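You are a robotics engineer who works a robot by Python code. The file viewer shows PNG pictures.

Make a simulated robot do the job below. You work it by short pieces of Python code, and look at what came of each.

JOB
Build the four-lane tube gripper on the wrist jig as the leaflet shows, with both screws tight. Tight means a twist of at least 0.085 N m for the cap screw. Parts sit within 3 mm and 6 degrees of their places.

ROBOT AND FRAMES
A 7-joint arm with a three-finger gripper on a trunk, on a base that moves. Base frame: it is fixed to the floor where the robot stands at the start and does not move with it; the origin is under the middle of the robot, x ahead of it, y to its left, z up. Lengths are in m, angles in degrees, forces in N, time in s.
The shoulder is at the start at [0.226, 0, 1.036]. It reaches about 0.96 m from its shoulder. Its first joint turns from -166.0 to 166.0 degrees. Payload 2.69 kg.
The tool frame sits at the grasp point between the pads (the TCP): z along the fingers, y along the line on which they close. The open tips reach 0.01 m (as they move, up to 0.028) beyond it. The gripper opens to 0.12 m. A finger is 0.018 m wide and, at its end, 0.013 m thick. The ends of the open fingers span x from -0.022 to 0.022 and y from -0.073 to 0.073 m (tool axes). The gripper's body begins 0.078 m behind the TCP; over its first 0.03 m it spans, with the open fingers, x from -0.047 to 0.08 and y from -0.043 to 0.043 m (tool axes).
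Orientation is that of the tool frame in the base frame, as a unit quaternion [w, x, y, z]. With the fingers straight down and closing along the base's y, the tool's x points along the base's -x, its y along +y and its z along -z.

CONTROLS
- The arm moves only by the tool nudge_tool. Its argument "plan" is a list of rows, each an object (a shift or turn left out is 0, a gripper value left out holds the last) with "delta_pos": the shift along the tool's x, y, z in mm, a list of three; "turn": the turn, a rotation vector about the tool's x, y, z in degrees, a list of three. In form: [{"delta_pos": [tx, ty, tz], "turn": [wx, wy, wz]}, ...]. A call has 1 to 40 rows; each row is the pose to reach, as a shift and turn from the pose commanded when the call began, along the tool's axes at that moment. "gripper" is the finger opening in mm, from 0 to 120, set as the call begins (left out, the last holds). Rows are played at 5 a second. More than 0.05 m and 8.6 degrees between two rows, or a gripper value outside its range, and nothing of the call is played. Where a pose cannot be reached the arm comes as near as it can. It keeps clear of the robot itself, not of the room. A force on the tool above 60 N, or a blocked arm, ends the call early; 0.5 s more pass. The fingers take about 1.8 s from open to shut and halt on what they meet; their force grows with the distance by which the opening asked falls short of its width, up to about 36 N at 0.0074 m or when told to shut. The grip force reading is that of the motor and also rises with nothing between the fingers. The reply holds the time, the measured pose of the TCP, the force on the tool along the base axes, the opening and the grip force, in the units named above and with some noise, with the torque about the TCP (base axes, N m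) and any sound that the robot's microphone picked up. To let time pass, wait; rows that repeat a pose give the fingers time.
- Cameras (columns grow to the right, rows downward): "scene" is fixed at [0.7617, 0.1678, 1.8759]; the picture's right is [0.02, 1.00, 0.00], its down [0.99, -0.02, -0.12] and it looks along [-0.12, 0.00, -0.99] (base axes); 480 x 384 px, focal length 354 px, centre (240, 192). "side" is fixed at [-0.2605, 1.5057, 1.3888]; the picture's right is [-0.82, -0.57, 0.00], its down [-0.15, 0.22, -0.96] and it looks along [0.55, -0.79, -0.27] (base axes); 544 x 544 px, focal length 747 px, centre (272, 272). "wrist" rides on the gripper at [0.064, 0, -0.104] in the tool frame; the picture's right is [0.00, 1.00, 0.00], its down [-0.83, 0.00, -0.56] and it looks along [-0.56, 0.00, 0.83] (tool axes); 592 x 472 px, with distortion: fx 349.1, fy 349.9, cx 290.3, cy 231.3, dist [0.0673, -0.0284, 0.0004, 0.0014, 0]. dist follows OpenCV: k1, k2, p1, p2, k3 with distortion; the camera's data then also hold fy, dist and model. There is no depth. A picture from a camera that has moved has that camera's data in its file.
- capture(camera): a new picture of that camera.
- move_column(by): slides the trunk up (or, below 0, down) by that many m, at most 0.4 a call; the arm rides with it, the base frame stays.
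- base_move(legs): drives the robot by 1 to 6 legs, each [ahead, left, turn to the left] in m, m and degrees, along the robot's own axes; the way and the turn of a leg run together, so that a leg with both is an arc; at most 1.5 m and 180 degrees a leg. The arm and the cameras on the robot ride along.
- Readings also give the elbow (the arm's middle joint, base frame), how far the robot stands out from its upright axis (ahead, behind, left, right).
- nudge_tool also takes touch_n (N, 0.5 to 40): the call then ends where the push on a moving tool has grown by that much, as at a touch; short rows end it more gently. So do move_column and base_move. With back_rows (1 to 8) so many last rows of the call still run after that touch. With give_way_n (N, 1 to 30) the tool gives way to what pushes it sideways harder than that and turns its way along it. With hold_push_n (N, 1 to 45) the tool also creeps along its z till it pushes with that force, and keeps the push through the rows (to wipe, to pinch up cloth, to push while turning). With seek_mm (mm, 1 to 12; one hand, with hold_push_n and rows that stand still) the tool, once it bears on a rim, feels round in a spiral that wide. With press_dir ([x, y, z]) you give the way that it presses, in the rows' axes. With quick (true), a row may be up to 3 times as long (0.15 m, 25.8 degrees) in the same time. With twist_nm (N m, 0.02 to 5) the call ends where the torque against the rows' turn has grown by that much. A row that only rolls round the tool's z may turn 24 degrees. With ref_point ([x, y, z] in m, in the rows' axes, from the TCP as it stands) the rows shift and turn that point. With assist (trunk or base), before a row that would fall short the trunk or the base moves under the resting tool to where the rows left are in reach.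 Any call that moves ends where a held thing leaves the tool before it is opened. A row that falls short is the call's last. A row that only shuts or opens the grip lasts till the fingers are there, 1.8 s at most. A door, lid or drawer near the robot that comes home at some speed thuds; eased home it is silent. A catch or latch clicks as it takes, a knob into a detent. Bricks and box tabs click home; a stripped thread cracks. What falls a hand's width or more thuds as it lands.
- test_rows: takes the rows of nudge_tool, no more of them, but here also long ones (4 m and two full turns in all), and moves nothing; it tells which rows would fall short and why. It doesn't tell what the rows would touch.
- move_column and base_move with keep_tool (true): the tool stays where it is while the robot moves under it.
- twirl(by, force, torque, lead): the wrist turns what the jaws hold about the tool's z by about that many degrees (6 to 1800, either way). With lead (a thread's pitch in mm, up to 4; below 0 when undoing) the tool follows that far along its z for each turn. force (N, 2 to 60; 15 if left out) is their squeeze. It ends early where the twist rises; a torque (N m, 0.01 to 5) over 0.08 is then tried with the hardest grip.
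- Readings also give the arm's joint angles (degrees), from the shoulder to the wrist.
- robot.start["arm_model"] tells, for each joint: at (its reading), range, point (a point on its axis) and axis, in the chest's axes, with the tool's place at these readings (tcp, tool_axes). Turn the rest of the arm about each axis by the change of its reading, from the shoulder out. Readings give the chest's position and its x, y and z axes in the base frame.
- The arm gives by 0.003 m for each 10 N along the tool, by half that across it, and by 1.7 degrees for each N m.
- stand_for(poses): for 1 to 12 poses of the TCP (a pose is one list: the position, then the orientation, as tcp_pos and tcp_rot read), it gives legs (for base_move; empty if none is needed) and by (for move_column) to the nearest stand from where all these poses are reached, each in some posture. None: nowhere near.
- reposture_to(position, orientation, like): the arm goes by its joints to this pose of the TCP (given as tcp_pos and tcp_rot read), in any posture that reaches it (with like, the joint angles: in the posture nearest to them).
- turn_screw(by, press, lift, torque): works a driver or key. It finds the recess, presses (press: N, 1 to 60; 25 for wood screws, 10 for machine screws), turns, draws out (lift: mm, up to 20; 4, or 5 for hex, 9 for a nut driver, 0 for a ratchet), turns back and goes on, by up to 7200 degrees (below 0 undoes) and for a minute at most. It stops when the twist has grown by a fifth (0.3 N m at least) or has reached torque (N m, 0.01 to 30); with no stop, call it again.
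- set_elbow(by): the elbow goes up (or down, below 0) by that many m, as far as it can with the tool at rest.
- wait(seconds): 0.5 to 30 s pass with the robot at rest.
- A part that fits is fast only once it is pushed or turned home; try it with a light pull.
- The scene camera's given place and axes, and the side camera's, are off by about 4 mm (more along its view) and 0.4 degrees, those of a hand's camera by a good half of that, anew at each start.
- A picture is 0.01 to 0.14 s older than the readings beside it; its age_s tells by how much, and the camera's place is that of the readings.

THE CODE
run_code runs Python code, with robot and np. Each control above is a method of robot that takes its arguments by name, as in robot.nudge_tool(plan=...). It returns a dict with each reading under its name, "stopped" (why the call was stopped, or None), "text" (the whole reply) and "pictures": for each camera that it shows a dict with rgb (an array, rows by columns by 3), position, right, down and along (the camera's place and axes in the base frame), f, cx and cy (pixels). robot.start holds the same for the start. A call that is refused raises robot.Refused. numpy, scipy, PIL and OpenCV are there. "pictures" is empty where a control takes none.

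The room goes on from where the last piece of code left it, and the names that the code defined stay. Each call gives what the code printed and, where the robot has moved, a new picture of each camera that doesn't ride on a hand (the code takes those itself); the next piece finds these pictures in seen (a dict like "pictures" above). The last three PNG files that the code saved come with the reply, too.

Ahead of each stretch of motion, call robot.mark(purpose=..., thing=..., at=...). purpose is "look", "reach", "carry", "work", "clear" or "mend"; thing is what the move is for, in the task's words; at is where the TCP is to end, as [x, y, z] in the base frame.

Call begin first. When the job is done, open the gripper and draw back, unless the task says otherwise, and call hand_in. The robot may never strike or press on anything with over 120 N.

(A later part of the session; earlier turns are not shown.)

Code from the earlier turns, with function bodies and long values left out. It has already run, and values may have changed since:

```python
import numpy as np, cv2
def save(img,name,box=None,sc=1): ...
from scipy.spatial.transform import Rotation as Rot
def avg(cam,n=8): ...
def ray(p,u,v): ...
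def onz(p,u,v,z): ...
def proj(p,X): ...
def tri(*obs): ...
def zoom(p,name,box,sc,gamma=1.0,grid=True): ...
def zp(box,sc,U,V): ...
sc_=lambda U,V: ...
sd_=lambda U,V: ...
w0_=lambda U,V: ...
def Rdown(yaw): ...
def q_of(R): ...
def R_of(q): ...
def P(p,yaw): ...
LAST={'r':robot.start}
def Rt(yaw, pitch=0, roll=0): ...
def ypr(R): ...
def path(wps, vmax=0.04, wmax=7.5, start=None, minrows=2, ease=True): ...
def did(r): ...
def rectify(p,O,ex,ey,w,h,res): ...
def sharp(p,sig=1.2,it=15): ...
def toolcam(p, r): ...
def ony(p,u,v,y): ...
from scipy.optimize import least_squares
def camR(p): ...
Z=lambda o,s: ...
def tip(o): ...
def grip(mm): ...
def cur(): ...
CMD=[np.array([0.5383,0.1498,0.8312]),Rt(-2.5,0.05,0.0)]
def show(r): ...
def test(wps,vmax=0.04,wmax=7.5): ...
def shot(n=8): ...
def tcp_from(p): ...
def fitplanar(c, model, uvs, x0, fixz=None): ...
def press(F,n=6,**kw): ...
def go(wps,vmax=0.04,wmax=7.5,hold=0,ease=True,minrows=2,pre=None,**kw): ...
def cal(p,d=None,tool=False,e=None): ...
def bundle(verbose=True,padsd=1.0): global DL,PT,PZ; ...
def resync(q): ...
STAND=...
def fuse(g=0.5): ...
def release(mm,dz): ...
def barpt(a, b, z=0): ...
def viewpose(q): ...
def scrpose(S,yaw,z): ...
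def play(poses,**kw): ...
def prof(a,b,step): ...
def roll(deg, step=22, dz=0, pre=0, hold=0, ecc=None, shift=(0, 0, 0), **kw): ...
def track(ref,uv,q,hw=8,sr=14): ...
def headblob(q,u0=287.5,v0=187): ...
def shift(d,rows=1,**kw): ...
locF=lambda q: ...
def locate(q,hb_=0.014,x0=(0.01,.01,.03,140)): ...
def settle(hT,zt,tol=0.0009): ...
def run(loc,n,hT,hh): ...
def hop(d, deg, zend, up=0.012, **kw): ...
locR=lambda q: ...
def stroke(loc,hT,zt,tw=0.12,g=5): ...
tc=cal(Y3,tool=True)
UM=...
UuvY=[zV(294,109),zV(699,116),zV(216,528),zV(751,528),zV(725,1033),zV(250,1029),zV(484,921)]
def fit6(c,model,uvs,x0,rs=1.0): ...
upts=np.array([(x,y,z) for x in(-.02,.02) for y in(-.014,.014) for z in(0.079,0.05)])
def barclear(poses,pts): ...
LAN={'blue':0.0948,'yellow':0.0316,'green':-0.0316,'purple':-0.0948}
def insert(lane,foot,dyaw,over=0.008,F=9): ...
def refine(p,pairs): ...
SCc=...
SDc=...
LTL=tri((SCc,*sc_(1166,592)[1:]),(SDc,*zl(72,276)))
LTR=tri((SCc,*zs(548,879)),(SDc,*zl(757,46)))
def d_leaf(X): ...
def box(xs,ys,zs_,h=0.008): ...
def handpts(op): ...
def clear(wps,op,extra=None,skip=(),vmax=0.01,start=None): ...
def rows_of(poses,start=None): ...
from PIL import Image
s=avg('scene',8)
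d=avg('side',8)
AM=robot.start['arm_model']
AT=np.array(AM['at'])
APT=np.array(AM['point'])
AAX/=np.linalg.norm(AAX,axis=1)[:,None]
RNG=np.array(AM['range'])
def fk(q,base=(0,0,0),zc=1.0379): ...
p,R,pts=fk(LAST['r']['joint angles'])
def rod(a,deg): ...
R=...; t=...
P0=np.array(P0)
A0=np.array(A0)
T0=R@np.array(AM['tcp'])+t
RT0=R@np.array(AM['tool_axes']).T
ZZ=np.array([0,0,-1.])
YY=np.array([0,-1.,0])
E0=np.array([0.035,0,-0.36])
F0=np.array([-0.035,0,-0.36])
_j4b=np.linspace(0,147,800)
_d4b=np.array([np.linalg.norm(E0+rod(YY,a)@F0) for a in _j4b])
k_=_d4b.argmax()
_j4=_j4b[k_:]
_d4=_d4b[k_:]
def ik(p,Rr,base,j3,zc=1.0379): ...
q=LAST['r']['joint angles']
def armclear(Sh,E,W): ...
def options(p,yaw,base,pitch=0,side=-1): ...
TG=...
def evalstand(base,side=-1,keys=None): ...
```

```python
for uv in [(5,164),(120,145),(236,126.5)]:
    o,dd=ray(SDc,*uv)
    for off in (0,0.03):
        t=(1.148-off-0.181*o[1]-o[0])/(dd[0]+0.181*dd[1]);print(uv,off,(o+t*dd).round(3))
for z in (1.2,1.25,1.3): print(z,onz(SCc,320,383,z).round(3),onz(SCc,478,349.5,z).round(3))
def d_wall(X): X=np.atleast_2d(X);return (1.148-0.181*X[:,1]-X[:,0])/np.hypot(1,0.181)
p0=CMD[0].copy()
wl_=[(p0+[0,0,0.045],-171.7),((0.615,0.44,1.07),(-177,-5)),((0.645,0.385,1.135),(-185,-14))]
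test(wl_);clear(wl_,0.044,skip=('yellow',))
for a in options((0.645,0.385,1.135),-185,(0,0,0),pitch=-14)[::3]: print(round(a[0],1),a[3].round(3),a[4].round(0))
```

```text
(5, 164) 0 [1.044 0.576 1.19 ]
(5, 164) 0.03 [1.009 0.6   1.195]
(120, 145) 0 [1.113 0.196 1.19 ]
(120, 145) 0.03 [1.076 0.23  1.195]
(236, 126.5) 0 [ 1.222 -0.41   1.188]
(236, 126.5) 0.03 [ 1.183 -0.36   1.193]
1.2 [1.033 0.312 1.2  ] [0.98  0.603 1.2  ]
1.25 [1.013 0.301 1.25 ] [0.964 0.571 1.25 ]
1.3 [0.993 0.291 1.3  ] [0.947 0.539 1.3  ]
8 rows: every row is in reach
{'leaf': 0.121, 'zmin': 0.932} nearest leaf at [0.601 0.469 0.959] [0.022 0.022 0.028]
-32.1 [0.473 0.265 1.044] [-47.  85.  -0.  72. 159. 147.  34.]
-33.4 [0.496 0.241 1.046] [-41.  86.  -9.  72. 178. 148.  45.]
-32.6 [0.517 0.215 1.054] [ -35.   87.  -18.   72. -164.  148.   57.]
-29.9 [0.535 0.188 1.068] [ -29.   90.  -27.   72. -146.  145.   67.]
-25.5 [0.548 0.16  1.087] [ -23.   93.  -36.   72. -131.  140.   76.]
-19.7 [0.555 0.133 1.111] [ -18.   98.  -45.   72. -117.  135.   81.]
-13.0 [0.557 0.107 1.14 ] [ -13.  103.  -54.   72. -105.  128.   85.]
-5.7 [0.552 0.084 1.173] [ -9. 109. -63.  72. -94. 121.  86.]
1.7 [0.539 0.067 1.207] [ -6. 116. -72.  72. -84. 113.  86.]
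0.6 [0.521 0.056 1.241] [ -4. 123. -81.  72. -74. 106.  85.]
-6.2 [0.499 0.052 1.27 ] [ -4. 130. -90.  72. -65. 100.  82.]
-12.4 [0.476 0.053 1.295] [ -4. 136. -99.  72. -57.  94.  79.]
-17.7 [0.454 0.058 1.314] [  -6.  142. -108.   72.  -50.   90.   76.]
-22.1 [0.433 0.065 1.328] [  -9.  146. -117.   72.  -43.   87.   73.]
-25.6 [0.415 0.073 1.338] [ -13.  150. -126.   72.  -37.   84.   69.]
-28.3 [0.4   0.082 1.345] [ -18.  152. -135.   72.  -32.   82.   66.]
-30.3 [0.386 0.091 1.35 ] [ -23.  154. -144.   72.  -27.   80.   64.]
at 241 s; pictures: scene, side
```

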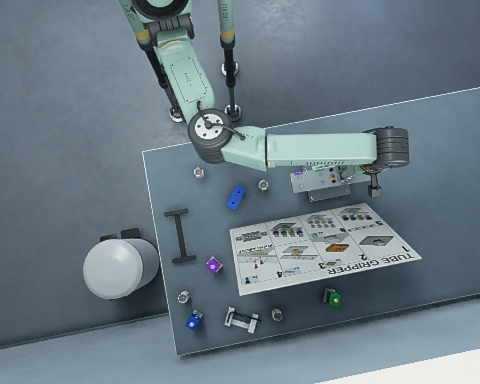

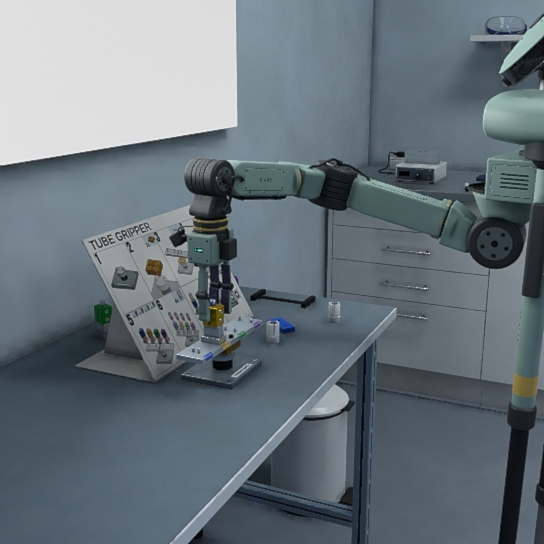

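```python
NW=np.array([1,0.181,0])/np.hypot(1,0.181)
def sW(X): X=np.atleast_2d(X);return (1.09-0.181*X[:,1]-X[:,0])/np.hypot(1,0.181)
def d_board(X):
    X=np.atleast_2d(X);s_=sW(X);return np.minimum(np.where((s_<0)&(X[:,2]>1.195),np.maximum(s_,1.195-X[:,2]),np.hypot(np.maximum(s_,0),np.maximum(1.195-X[:,2],0))),s_+0.057)
_hp=handpts
def handpts2(op):
    return np.vstack([_hp(op),np.array([(r_*np.cos(a),r_*np.sin(a),z) for a in np.arange(0,6.28,.26) for r_,z in((.045,-.275),)])])
def clear(wps,op,extra=None,skip=(),vmax=0.01,start=None):
    poses,_=path(wps,vmax,3,start=start or tuple(CMD));pts=handpts2(op)
    if extra is not None: pts=np.vstack([pts,extra])
    X=np.stack([p+pts@R.T for p,R in poses]);dl=d_leaf(X.reshape(-1,3)).reshape(X.shape[:2]);i,j=np.unravel_index(dl.argmin(),dl.shape)
    db=d_board(X.reshape(-1,3)).reshape(X.shape[:2]);i2,j2=np.unravel_index(db.argmin(),db.shape)
    X=X.reshape(-1,3);out={'leaf':dl.min(),'board':db.min(),'zmin':X[:,2].min()}
    for k,s in STAND.items():
        if k in skip: continue
        d=np.hypot(np.maximum(np.linalg.norm(X[:,:2]-s[:2],axis=1)-(0.013 if k[0]=='c' else 0.02),0),np.maximum(X[:,2]-s[2],0));out[k]=d.min()
    print({k:round(float(v),3) for k,v in out.items() if v<0.06 or k in('leaf','zmin','board')},'leaf at',poses[i][0].round(3),pts[j].round(3),'board at',poses[i2][0].round(3),pts[j2].round(3))
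G0=np.array([0.947,0.429,0])
def gp(s_,z): return G0+NW*(sW(G0)[0]-s_)+[0,0,z]
UP=np.vstack([upts,box((-.02,.02),(-.014,.014),(0.06,0.082))])
pts=np.vstack([handpts2(0.044),UP])
for z in (0.91,0.94,0.97,1.0,1.03,1.06,1.09,1.12,1.15,1.18):
    best=[]
    for pit in (0,-5,-10,-15,-20,-25,-30):
        R=Rt(-191,pit);c=[]
        ss=np.arange(0.02,0.2,0.005)
        for s_ in ss:
            X=gp(s_,z)+pts@R.T;c.append(min(d_leaf(X).min(),d_board(X).min()))
        i=int(np.argmax(c));best.append((pit,round(float(ss[i]),3),round(float(c[i]),3)))
    print(z,best)
```

```text
0.91 [(0, 0.08, 0.037), (-5, 0.065, 0.039), (-10, 0.055, 0.037), (-15, 0.04, 0.031), (-20, 0.025, 0.026), (-25, 0.02, 0.013), (-30, 0.045, 0.003)]
0.94 [(0, 0.08, 0.027), (-5, 0.065, 0.032), (-10, 0.055, 0.034), (-15, 0.045, 0.036), (-20, 0.035, 0.036), (-25, 0.03, 0.028), (-30, 0.025, 0.018)]
0.97 [(0, 0.08, 0.027), (-5, 0.065, 0.031), (-10, 0.055, 0.035), (-15, 0.045, 0.035), (-20, 0.035, 0.035), (-25, 0.03, 0.032), (-30, 0.03, 0.027)]
1.0 [(0, 0.085, 0.029), (-5, 0.07, 0.033), (-10, 0.055, 0.036), (-15, 0.05, 0.037), (-20, 0.04, 0.037), (-25, 0.035, 0.034), (-30, 0.03, 0.028)]
1.03 [(0, 0.085, 0.03), (-5, 0.09, 0.025), (-10, 0.085, 0.023), (-15, 0.08, 0.026), (-20, 0.075, 0.028), (-25, 0.06, 0.027), (-30, 0.05, 0.027)]
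1.06 [(0, 0.105, 0.013), (-5, 0.1, 0.019), (-10, 0.095, 0.023), (-15, 0.09, 0.026), (-20, 0.085, 0.029), (-25, 0.08, 0.032), (-30, 0.07, 0.035)]
1.09 [(0, 0.11, 0.016), (-5, 0.105, 0.022), (-10, 0.1, 0.025), (-15, 0.1, 0.029), (-20, 0.095, 0.035), (-25, 0.085, 0.039), (-30, 0.08, 0.043)]
1.12 [(0, 0.115, 0.02), (-5, 0.11, 0.027), (-10, 0.11, 0.03), (-15, 0.105, 0.035), (-20, 0.1, 0.041), (-25, 0.095, 0.047), (-30, 0.09, 0.054)]
1.15 [(0, 0.115, 0.02), (-5, 0.115, 0.027), (-10, 0.11, 0.035), (-15, 0.11, 0.044), (-20, 0.11, 0.049), (-25, 0.105, 0.059), (-30, 0.1, 0.064)]
1.18 [(0, 0.195, 0.034), (-5, 0.12, 0.037), (-10, 0.12, 0.041), (-15, 0.115, 0.049), (-20, 0.115, 0.056), (-25, 0.11, 0.064), (-30, 0.11, 0.073)]
at 241 s; pictures: none, as the robot has not moved
```

```python
p0=CMD[0].copy()
wl_=[(p0+[0,0,0.045],-171.7),((0.602,0.44,1.07),(-178,-8)),((0.61,0.385,1.125),(-188,-20))]
ok=test(wl_);clear(wl_,0.044,skip=('yellow',))
if ok:
    robot.mark(purpose='clear',thing='yellow unit',at=[0.61,0.385,1.125])
    r=go(wl_,vmax=0.03)
```

```text
8 rows: every row is in reach
{'leaf': 0.121, 'board': 0.31, 'zmin': 0.931} leaf at [0.601 0.469 0.959] [0.022 0.022 0.028] board at [0.601 0.467 1.014] [ 0.092 -0.016 -0.135]
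t 243.7 p [0.6115 0.3856 1.1229] ypr [172.23 -19.97   0.14] | p-cmd [ 1.5  0.6 -2.1] [0.23 0.03 0.14] F [0.0, -0.6, -0.6] T [0.02, -0.02, 0.04] open 0.0443 gf 0.1 
   J [-3.4, 121.6, -76.7, 82.7, -79.7, 108.4, 95.9] elb [0.5275, 0.0538, 1.2336] stopped: None
    ["joints allow a turn about the tool's z of: [70.0, -270.0]"]
at 244 s; pictures: scene, side
```

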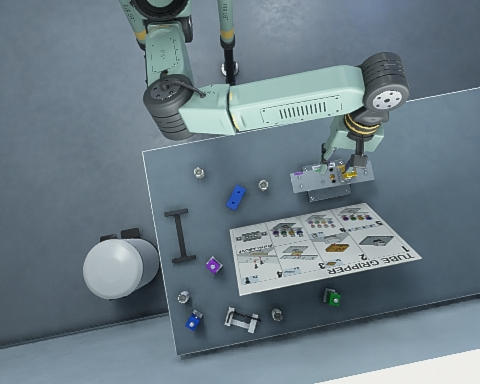

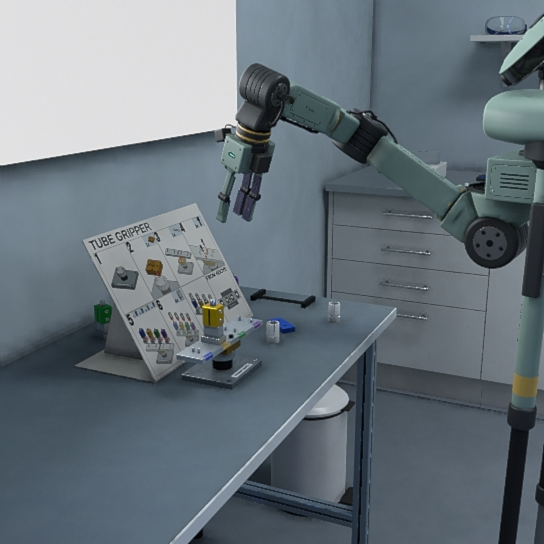

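```python
G1=shot(); zoom(G1,'g1.png',(0,0,592,472),2)
robot.mark(purpose='reach',thing='green unit',at=[0.81,0.445,1.125])
r=robot.base_move(legs=[[0.2,0.06,0]]); LAST['r']=r; print(r['text'])
```

```text
cam-derived minus reading [-2.4 -0.9 -0.1] [0.13 0.01 0.03]
t: 245.7
tcp_pos: [0.8061, 0.4439, 1.1236]
tcp_rot: [0.013, 0.983, -0.066, 0.172]
wrist_force: [0.3, -0.5, 0.1]
torque: [0.01, -0.02, -0.01]
opening: 0.0443
gripper_force: 0.1
joint angles: [-3.5, 121.6, -76.7, 82.7, -79.7, 108.4, 95.9]
elbow: [0.722, 0.1123, 1.2358]
trunk travel left (down, up): [-0.615, -0.002]
robot x, y, heading: [0.1969, 0.0579, 0.1]
stands out: [0.653, 0.306, 0.437, 0.306]
chest position: [0.3226, 0.0578, 1.0377]
chest axes: [[1.0, 0.0001, 0.0001], [-0.0001, 1.0, 0.0002], [-0.0001, -0.0002, 1.0]]
at 246 s; pictures: scene, side, g1.png
```

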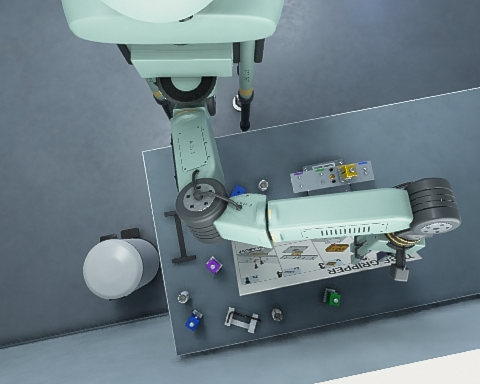

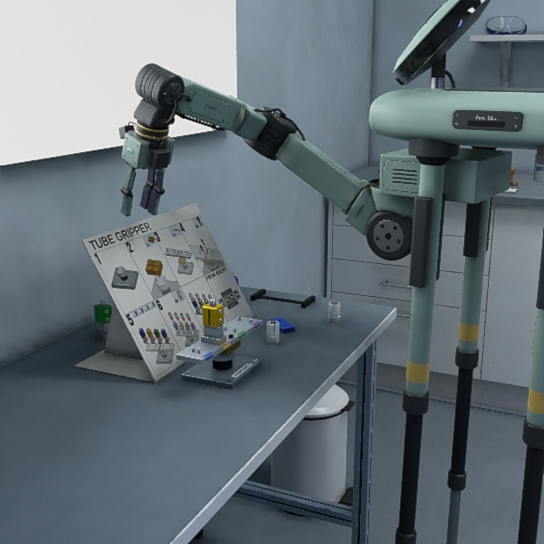

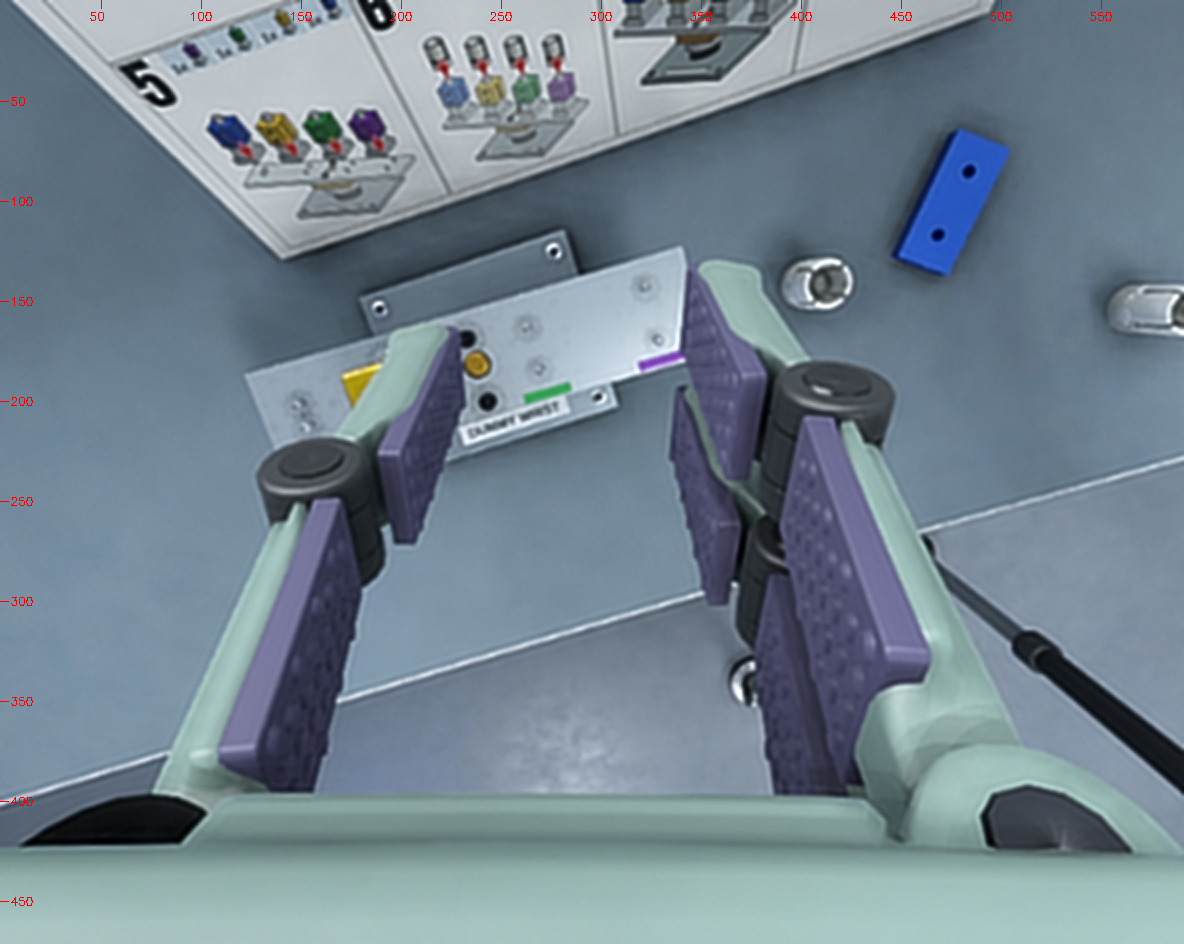

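```python
BASE=[0.1969,0.0579,0.1]
CMD[:]=cur(); fuse(0.5)
G2=shot(); zoom(G2,'g2.png',(0,0,592,472),2)
s=avg('scene',8); d=avg('side',8)
def overlay(p,c,pts,name,box_,sc):
    a=zoom(p,name,box_,sc)
    for u,v in proj(c,pts): cv2.circle(a,(int((u-box_[0]+.5)*sc),int((v-box_[1]+.5)*sc)),1,(255,0,0),-1)
    Image.fromarray(a).save(name)
hp=CMD[0]+handpts2(0.044)@CMD[1].T
overlay(s,SCc,hp,'o1.png',(330,160,480,310),6)
overlay(d,SDc,hp,'o2.png',(90,50,250,240),5)
```

```text
fused by [-0.4 -0.4  0.1] -> [0.8057 0.4435 1.1237] [172.36 -19.86   0.18]
cam-derived minus reading [-1.4 -1.4  0.3] [ 0.1  -0.01  0.05]
at 246 s; pictures: g2.png, o1.png, o2.png
```

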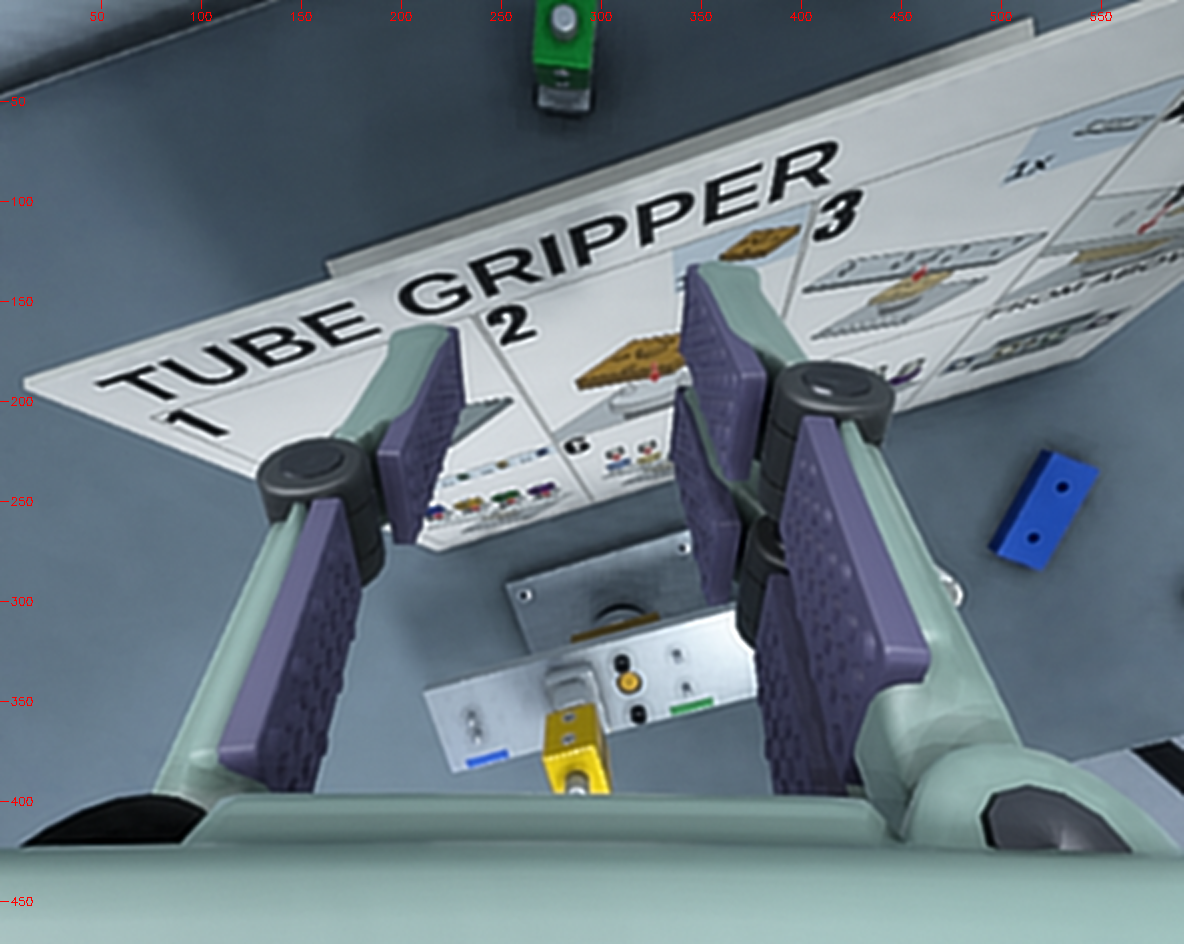

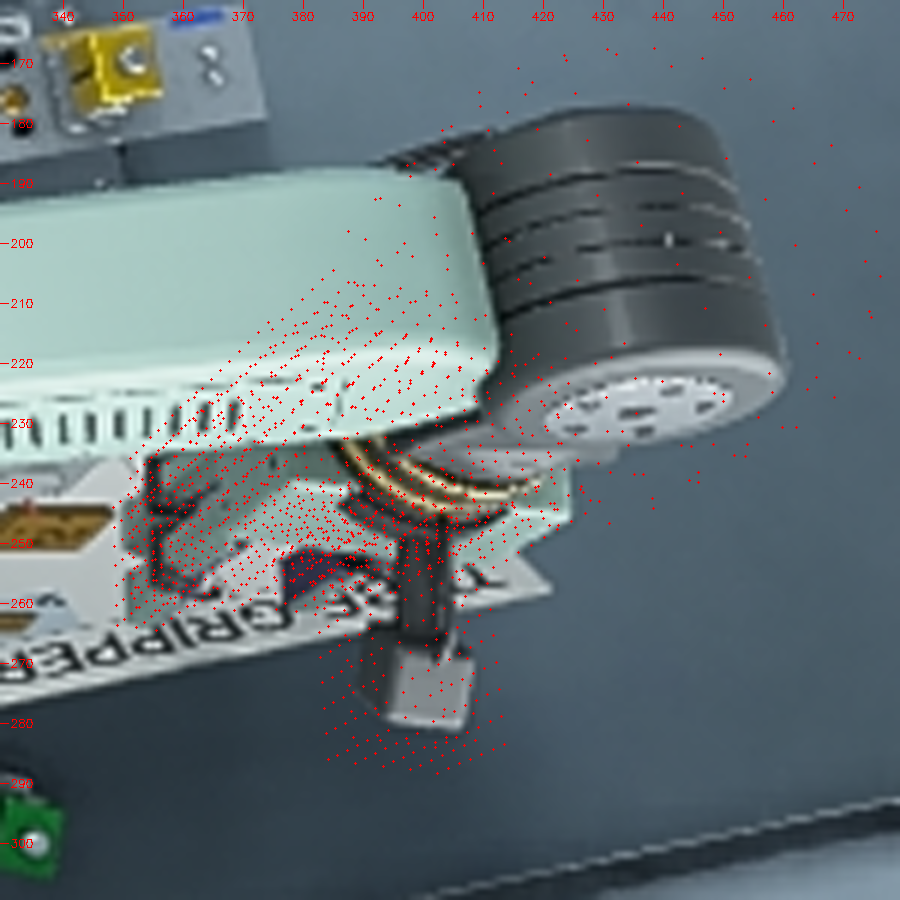

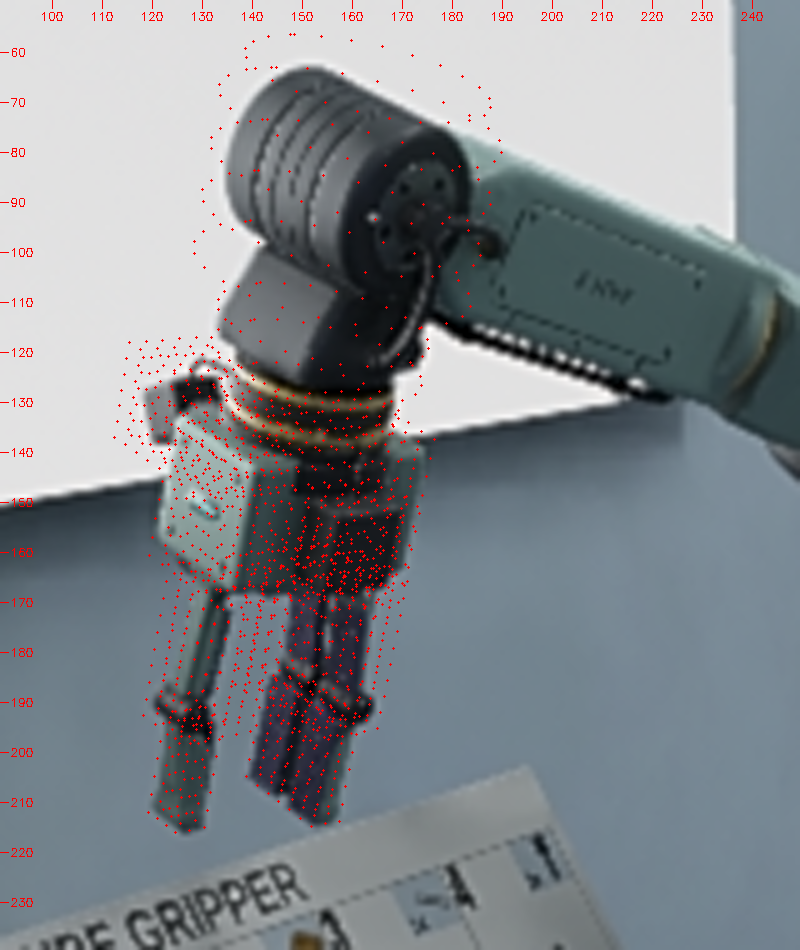

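```python
c=cal(G2)
print('spigot',onz(c,281.3,8.7,0.8837), 'scene',onz(SCc,335.6,299.7,0.8837))
print('leaflet top edge', [onz(c,u,v,1.0645).round(3) for u,v in [(12,190),(300,95),(570,1)]], LTL,LTR)
print('foot plate',onz(c,162.5,130,0.804).round(3),onz(c,515,9,0.804).round(3))
print('table far edge',onz(c,0,48,0.8005).round(3),onz(c,130,1,0.8005).round(3))
zoom(G2,'g2z.png',(250,0,320,70),12)
G0=np.r_[onz(c,281.3,8.7,0.8837)[:2],0]
wg=[(gp(0.15,1.122),(-190,-24)),(gp(0.105,1.095),(-191,-25)),(gp(0.082,1.05),(-192,-23)),(gp(0.064,1.0),(-192,-16)),(gp(0.062,0.955),(-192,-8)),(G0+[0,0,0.915],(-192,-1))]
test(wg);clear(wg,0.044)
```

```text
spigot [0.9478 0.4301 0.8837] scene [0.9466 0.43   0.8837]
leaflet top edge [array([0.825, 0.578, 1.064]), array([0.852, 0.43 , 1.064]), array([0.874, 0.308, 1.064])] (array([0.8233, 0.5807, 1.0631]), [0.2, 0.2]) (array([0.8987, 0.1667, 1.0661]), [1.1, 1.1])
foot plate [0.866 0.586 0.804] [0.939 0.176 0.804]
table far edge [0.973 0.747 0.8  ] [1.002 0.592 0.8  ]
10 rows: every row is in reach
{'leaf': 0.017, 'board': 0.023, 'zmin': 0.887, 'green': 0.004} leaf at [0.886 0.418 1.113] [-0.022  0.036  0.028] board at [0.948 0.43  0.915] [ 0.043 -0.013 -0.275]
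at 246 s; pictures: scene, side, g2z.png
```

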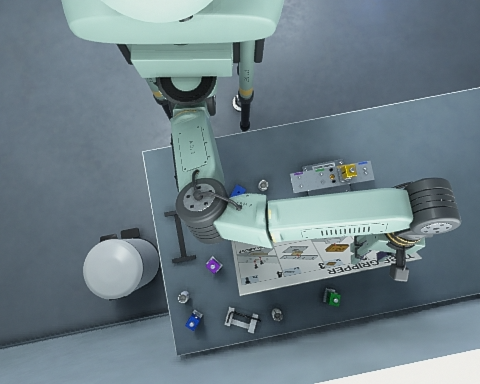

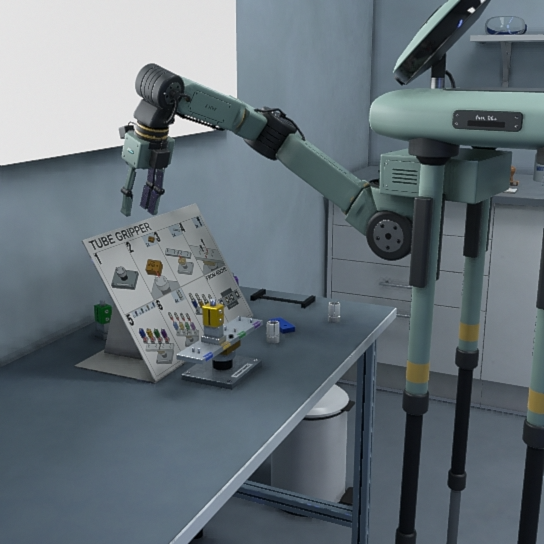

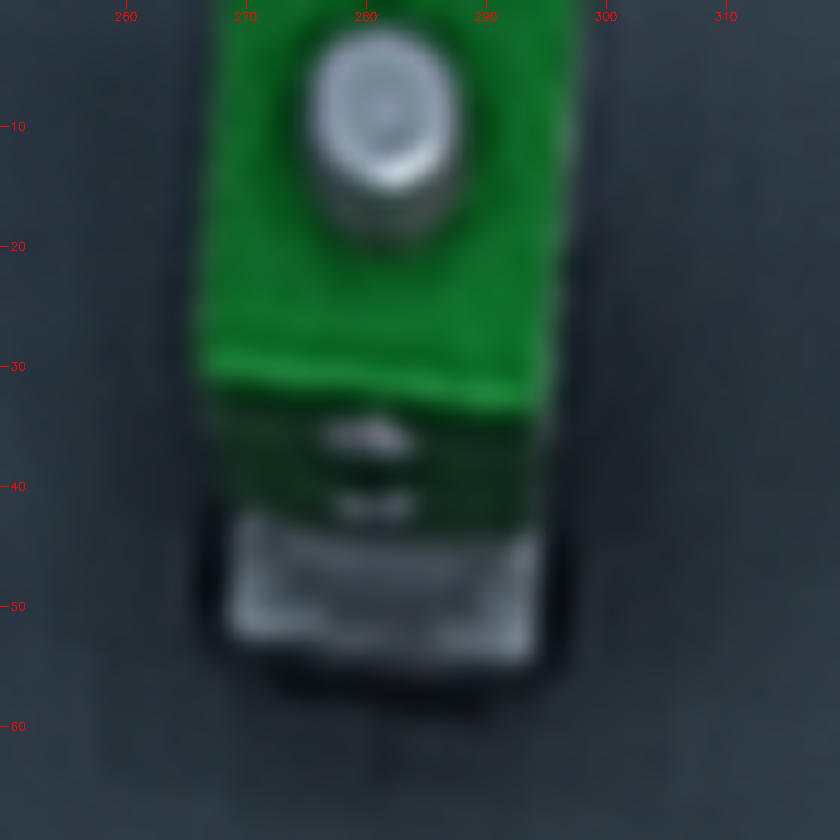

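```python
a_,b_=onz(c,266,30.5,0.872),onz(c,295,33.6,0.872);e_=b_-a_;print('edge heading',np.degrees(np.arctan2(e_[1],e_[0])),np.linalg.norm(e_))
a_,b_=onz(c,266,30.5,0.872),onz(c,267.6,0,0.872);e_=b_-a_;print('side heading',np.degrees(np.arctan2(e_[1],e_[0])))
G0=np.array([0.9473,0.430,0])
wg=[(gp(0.15,1.136),(-190,-24)),(gp(0.100,1.112),(-191,-26)),(gp(0.080,1.055),(-192,-23)),(gp(0.063,1.0),(-192,-16)),(gp(0.062,0.955),(-192,-8)),(G0+[0,0,0.917],(-192,-2))]
ok=test(wg,vmax=0.025);clear(wg,0.044)
if ok:
    robot.mark(purpose='reach',thing='green unit',at=[0.9473,0.430,0.8805])
    r=go(wg,vmax=0.025)
    G3=shot(); zoom(G3,'g3.png',(0,0,592,472),2)
```

```text
edge heading -102.55129291767432 0.027581447143171137
side heading -11.751654332490185
16 rows: every row is in reach
{'leaf': 0.023, 'board': 0.026, 'zmin': 0.889, 'green': 0.006} leaf at [0.948 0.43  1.005] [-0.048  0.02  -0.085] board at [0.948 0.43  0.92 ] [ 0.05  -0.016 -0.26 ]
t 249.3 p [0.9481 0.4295 0.9194] ypr [167.71  -2.09   0.12] | p-cmd [ 0.8 -0.5  2.4] [-0.29 -0.09  0.12] F [0.5, -0.3, -0.4] T [0.02, 0.0, 0.0] open 0.0443 gf 0.0 
   J [-3.4, 100.8, -87.8, 63.8, -83.3, 96.4, 79.8] elb [0.7716, 0.1155, 1.1049] stopped: None
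    ["joints allow a turn about the tool's z of: [90.0, -250.0]"]
cam-derived minus reading [-3.2  1.2  0.3] [ 0.31  0.01 -0.12]
at 249 s; pictures: scene, side, g3.png
```

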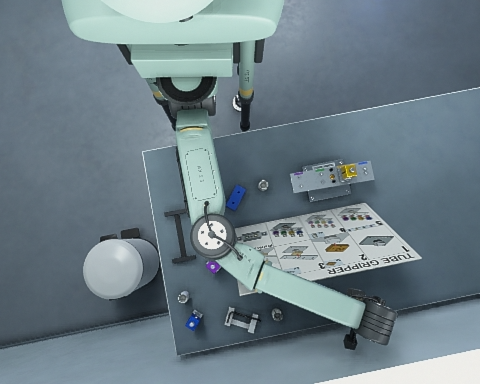

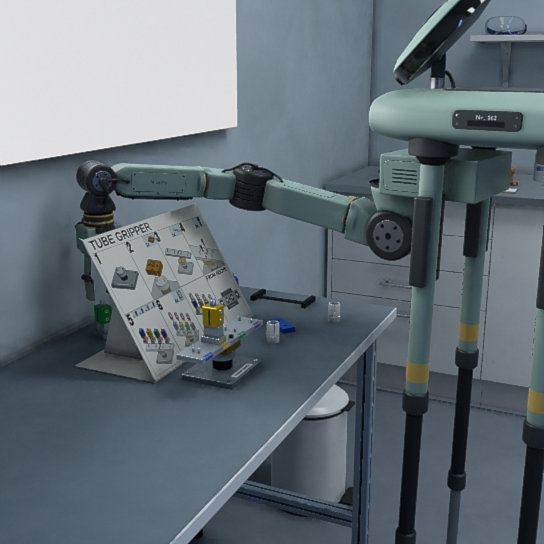

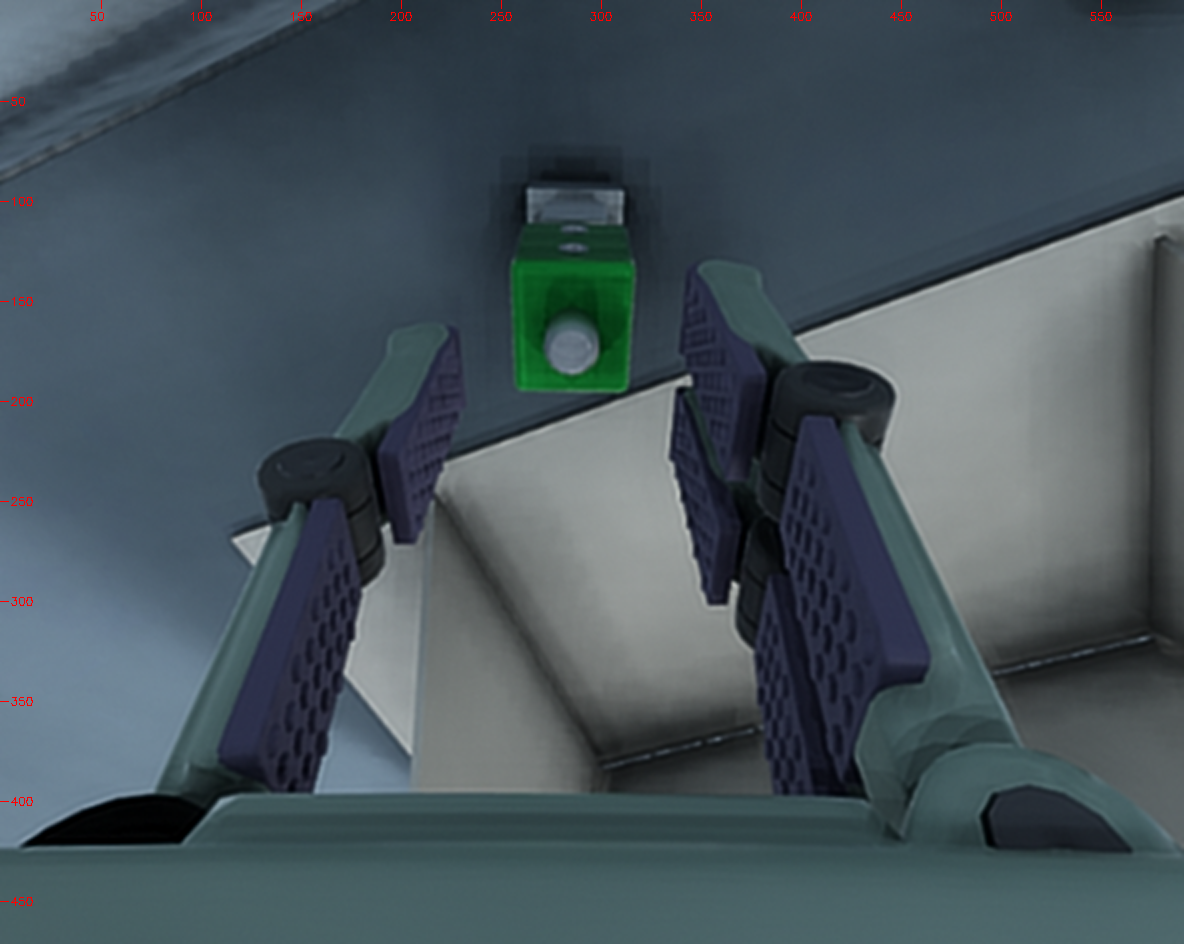

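```python
robot.mark(purpose='reach',thing='green unit',at=[0.9473,0.430,0.8805])
r=robot.set_elbow(by=0.11); did(r)
fuse(0.5)
G4=shot(); zoom(G4,'g4.png',(235,75,335,210),8,gamma=0.7)
```

```text
t 250.9 p [0.9481 0.4296 0.9191] ypr [167.83  -2.08   0.01] | p-cmd [ 0.8 -0.4  2.1] [-0.17 -0.08  0.01] F [0.0, -0.1, -1.0] T [0.02, -0.02, 0.02] open 0.0443 gf 0.0 
   J [-10.9, 122.4, -128.3, 63.8, -45.0, 75.8, 70.0] elb [0.7277, 0.1444, 1.2135] stopped: None
fused by [-0.4  0.1  2.1] -> [0.9469 0.4301 0.9191] [167.98  -2.03  -0.01]
cam-derived minus reading [-3.2  1.3  0.4] [ 0.22 -0.05 -0.06]
at 251 s; pictures: scene, side, g4.png
```

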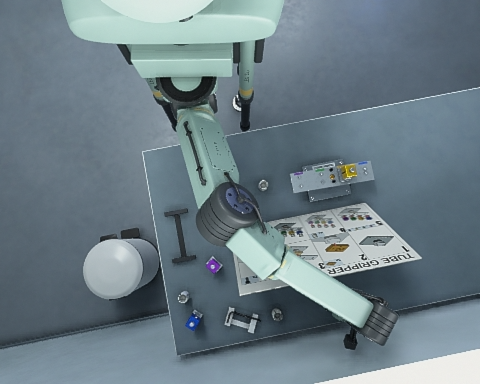

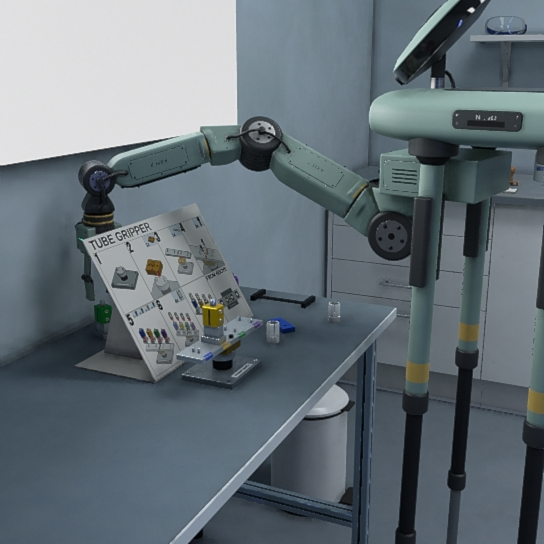

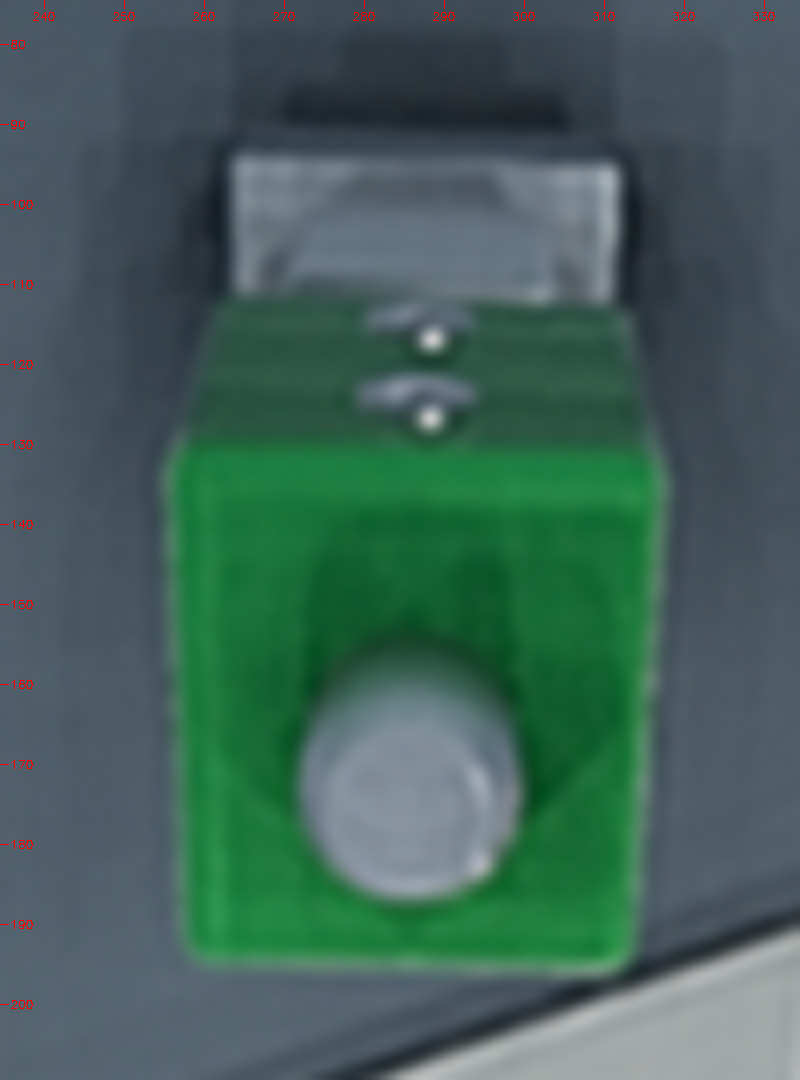

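```python
z_=Z((235,75),8)
uv=[z_(231,154),z_(622,163),z_(165,455),z_(668,464),z_(632,974),z_(187,965),z_(408,808)]
x,rms=fit6(tc,UM,uv,[0,0,0.118,0,2,0],rs=5);print(x[:3]*1000,x[3:],rms)
p0,R0=CMD
print('world bottom',p0+R0@x[:3], 'ypr',ypr(R0@Rot.from_rotvec(x[3:],degrees=True).as_matrix()))
# with the unit known to stand upright
def fitup(uv,model,x0,R0=None):
    R0=CMD[1] if R0 is None else R0
    s=least_squares(lambda x:(proj(tc,x[:3]+np.array(model)@(R0.T@Rt(x[3])).T)-np.array(uv)).ravel(),x0,x_scale=[.001]*3+[1]);return s.x,float(np.sqrt(np.mean(s.fun**2)))
xu,rms=fitup(uv,UM,[0,0,0.118,-192]);print(xu,rms,'world',p0+R0@xu[:3])
print('yellow in hand',fit6(tc,UM,UuvY,[0,0,0.08,0,0,0]))
```

```text
[ -2.8599   0.4918 118.8935] [-0.1053 -1.941   0.6808] 0.4916063883387918
world bottom [0.9481 0.4294 0.8001] ypr [167.3021  -0.0851   0.0872]
[  -0.0029    0.0004    0.1188 -192.7542] 0.4961353262143834 world [0.9481 0.4295 0.8003]
yellow in hand (array([-0.0013, -0.0002,  0.0815,  0.1444,  0.3294, -0.0962]), 0.4173115720447527)
at 251 s; pictures: none, as the robot has not moved
```

```python
pG=np.array([0.9482,0.4295,0.8812])
r=go([(pG+[0,0,0.018],(-192.6,-0.3)),(pG,(-192.75,0))],vmax=0.012)
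if not r['stopped']:
    G5=shot(); zoom(G5,'g5.png',(225,90,345,260),6,gamma=0.7)
```

```text
t 252.5 p [0.9491 0.4297 0.8802] ypr [167.48  -0.     0.  ] | p-cmd [ 0.9  0.2 -1. ] [0.23 0.   0.  ] F [-1.1, 0.7, -0.3] T [0.02, 0.0, -0.02] open 0.0443 gf 0.0 
   J [-7.8, 114.7, -119.6, 63.2, -53.8, 77.9, 72.9] elb [0.7498, 0.1329, 1.1723] stopped: None
    ["joints allow a turn about the tool's z of: [100.0, -250.0]"]
cam-derived minus reading [-2.3  0.7  0.2] [ 0.05  0.15 -0.02]
at 252 s; pictures: scene, side, g5.png
```

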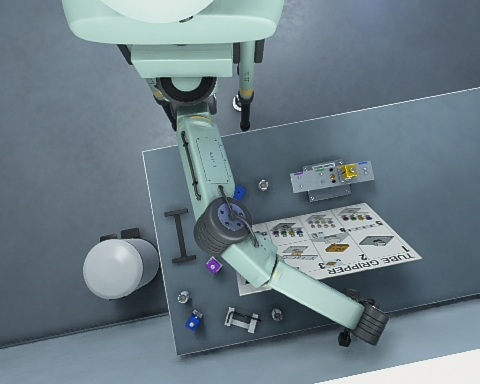

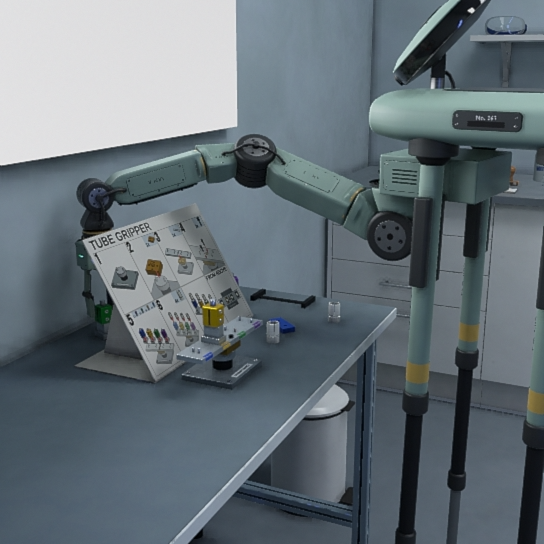

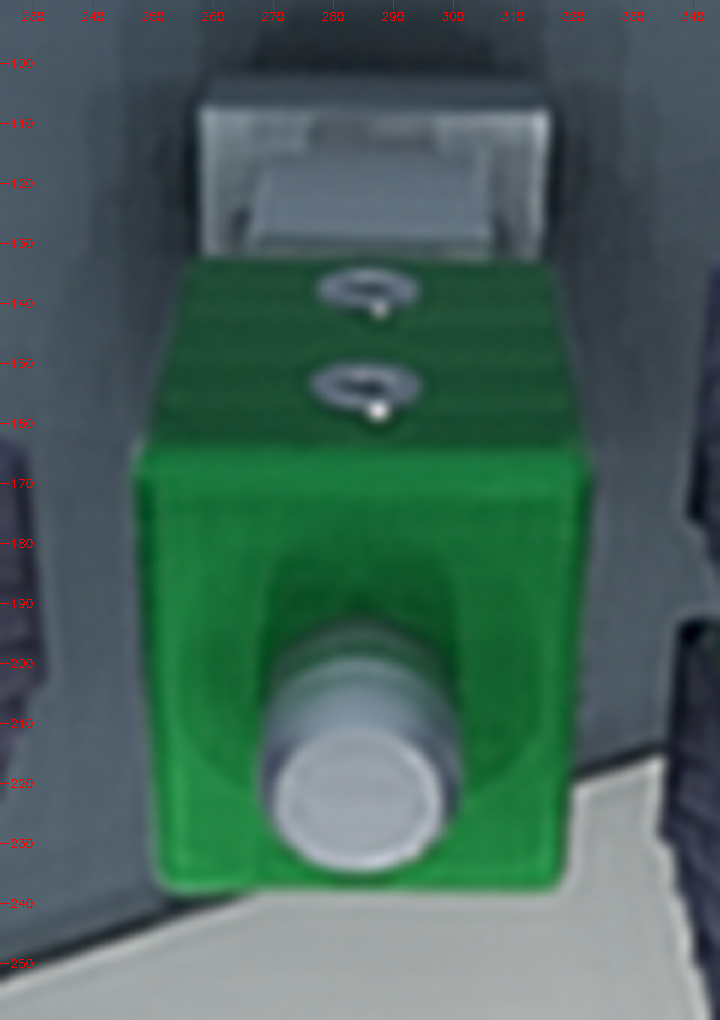

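```python
r=grip(17)
G6=shot(); zoom(G6,'g6.png',(225,90,345,260),6,gamma=0.7)
```

```text
t 253.4 p [0.9491 0.4295 0.8801] ypr [167.48   0.1    0.13] | p-cmd [ 0.9  0.  -1.1] [0.23 0.1  0.13] F [-0.6, 0.3, -0.1] T [0.02, -0.06, 0.03] open 0.028 gf 36.0 
   J [-7.8, 114.7, -119.6, 63.2, -53.8, 77.9, 72.9] elb [0.7498, 0.1329, 1.1723] stopped: None
    ['mean force: [-0.13, -0.24, 0.03]', "joints allow a turn about the tool's z of: [100.0, -250.0]"]
cam-derived minus reading [-2.3  0.8  0.3] [ 0.05  0.04 -0.12]
at 253 s; pictures: scene, side, g6.png
```

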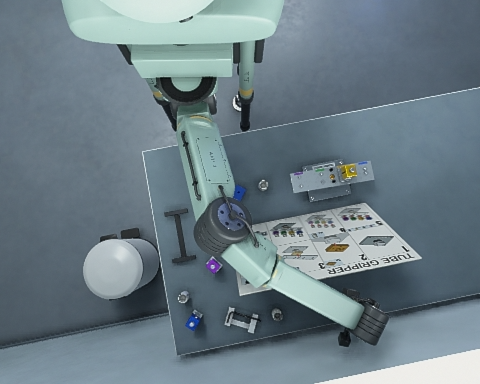

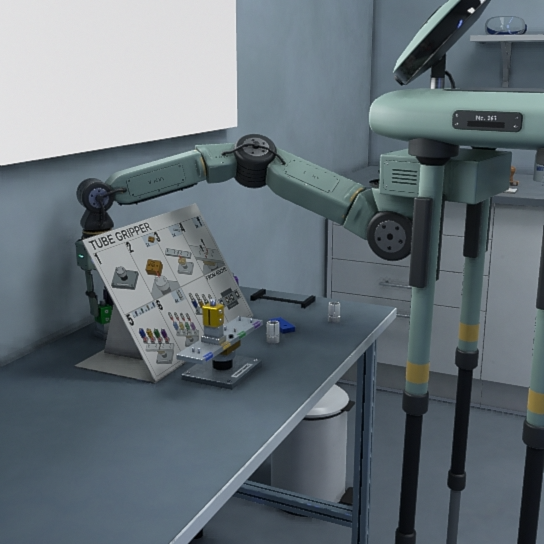

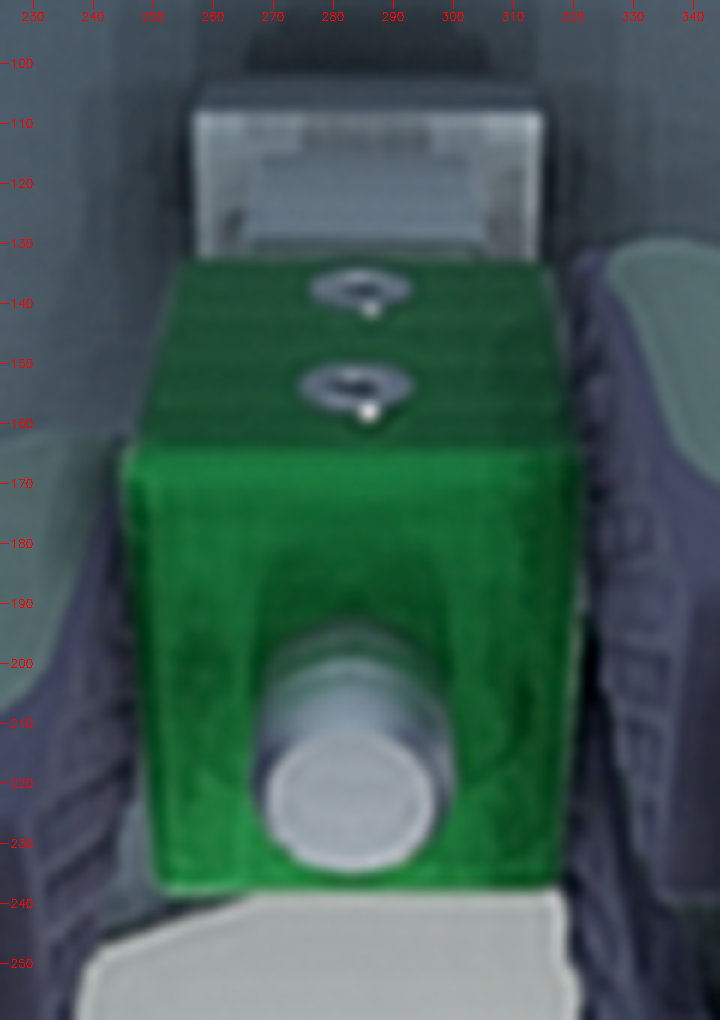

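```python
z_=Z((225,90),6)
UuvG=[z_(193,110),z_(544,112),z_(122,453),z_(584,455),z_(564,888),z_(156,890),z_(351,801)]
hG,rms=fit6(tc,UM,UuvG,[0,0,0.08,0,0,0],rs=2);print(hG[:3]*1000,hG[3:],rms)
c=cal(G2);print('bar corners seen',onz(c,211.5,345,0.8742),onz(c,227,385.7,0.8742),'model',barpt(0.118,-0.028),barpt(0.118,0.028))
print(barpt(0,0.01),barpt(LAN['green'],0),LAN)
pl=barpt(LAN['green'],0)+[0,0,0.0965]
wc=[(G0+[0,0,0.905],(-192.5,-1)),(gp(0.061,0.95),(-192,-8)),(gp(0.057,1.0),(-192,-16)),(gp(0.078,1.06),(-192,-24)),(gp(0.10,1.13),(-191,-27)),(gp(0.135,1.178),(-190,-27)),(gp(0.20,1.185),(-187,-22)),((0.69,0.405,1.12),(-178,-10)),(pl+[0.008,0,0.055],(-172.5,-2)),(pl,(-171.4,0))]
ok=test(wc,vmax=0.028);clear(wc,0.028,extra=UP,skip=('green',))
```

```text
[-0.2004  0.2785 81.9868] [-0.2464  0.0874 -0.5469] 0.7582167177171775
bar corners seen [0.6156 0.5572 0.8742] [0.5599 0.5481 0.8742] model [0.615  0.5589 0.8742] [0.5597 0.5505 0.8742]
[0.5951 0.4365 0.8742] [0.6097 0.4068 0.8742] {'blue': 0.0948, 'yellow': 0.0316, 'green': -0.0316, 'purple': -0.0948}
28 rows: every row is in reach
{'leaf': 0.029, 'board': 0.023, 'zmin': 0.803, 'yellow': 0.015} leaf at [0.952 0.431 0.972] [-0.048  0.02  -0.109] board at [0.95  0.431 1.02 ] [ 0.092 -0.016 -0.135]
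at 253 s; pictures: scene, side
```

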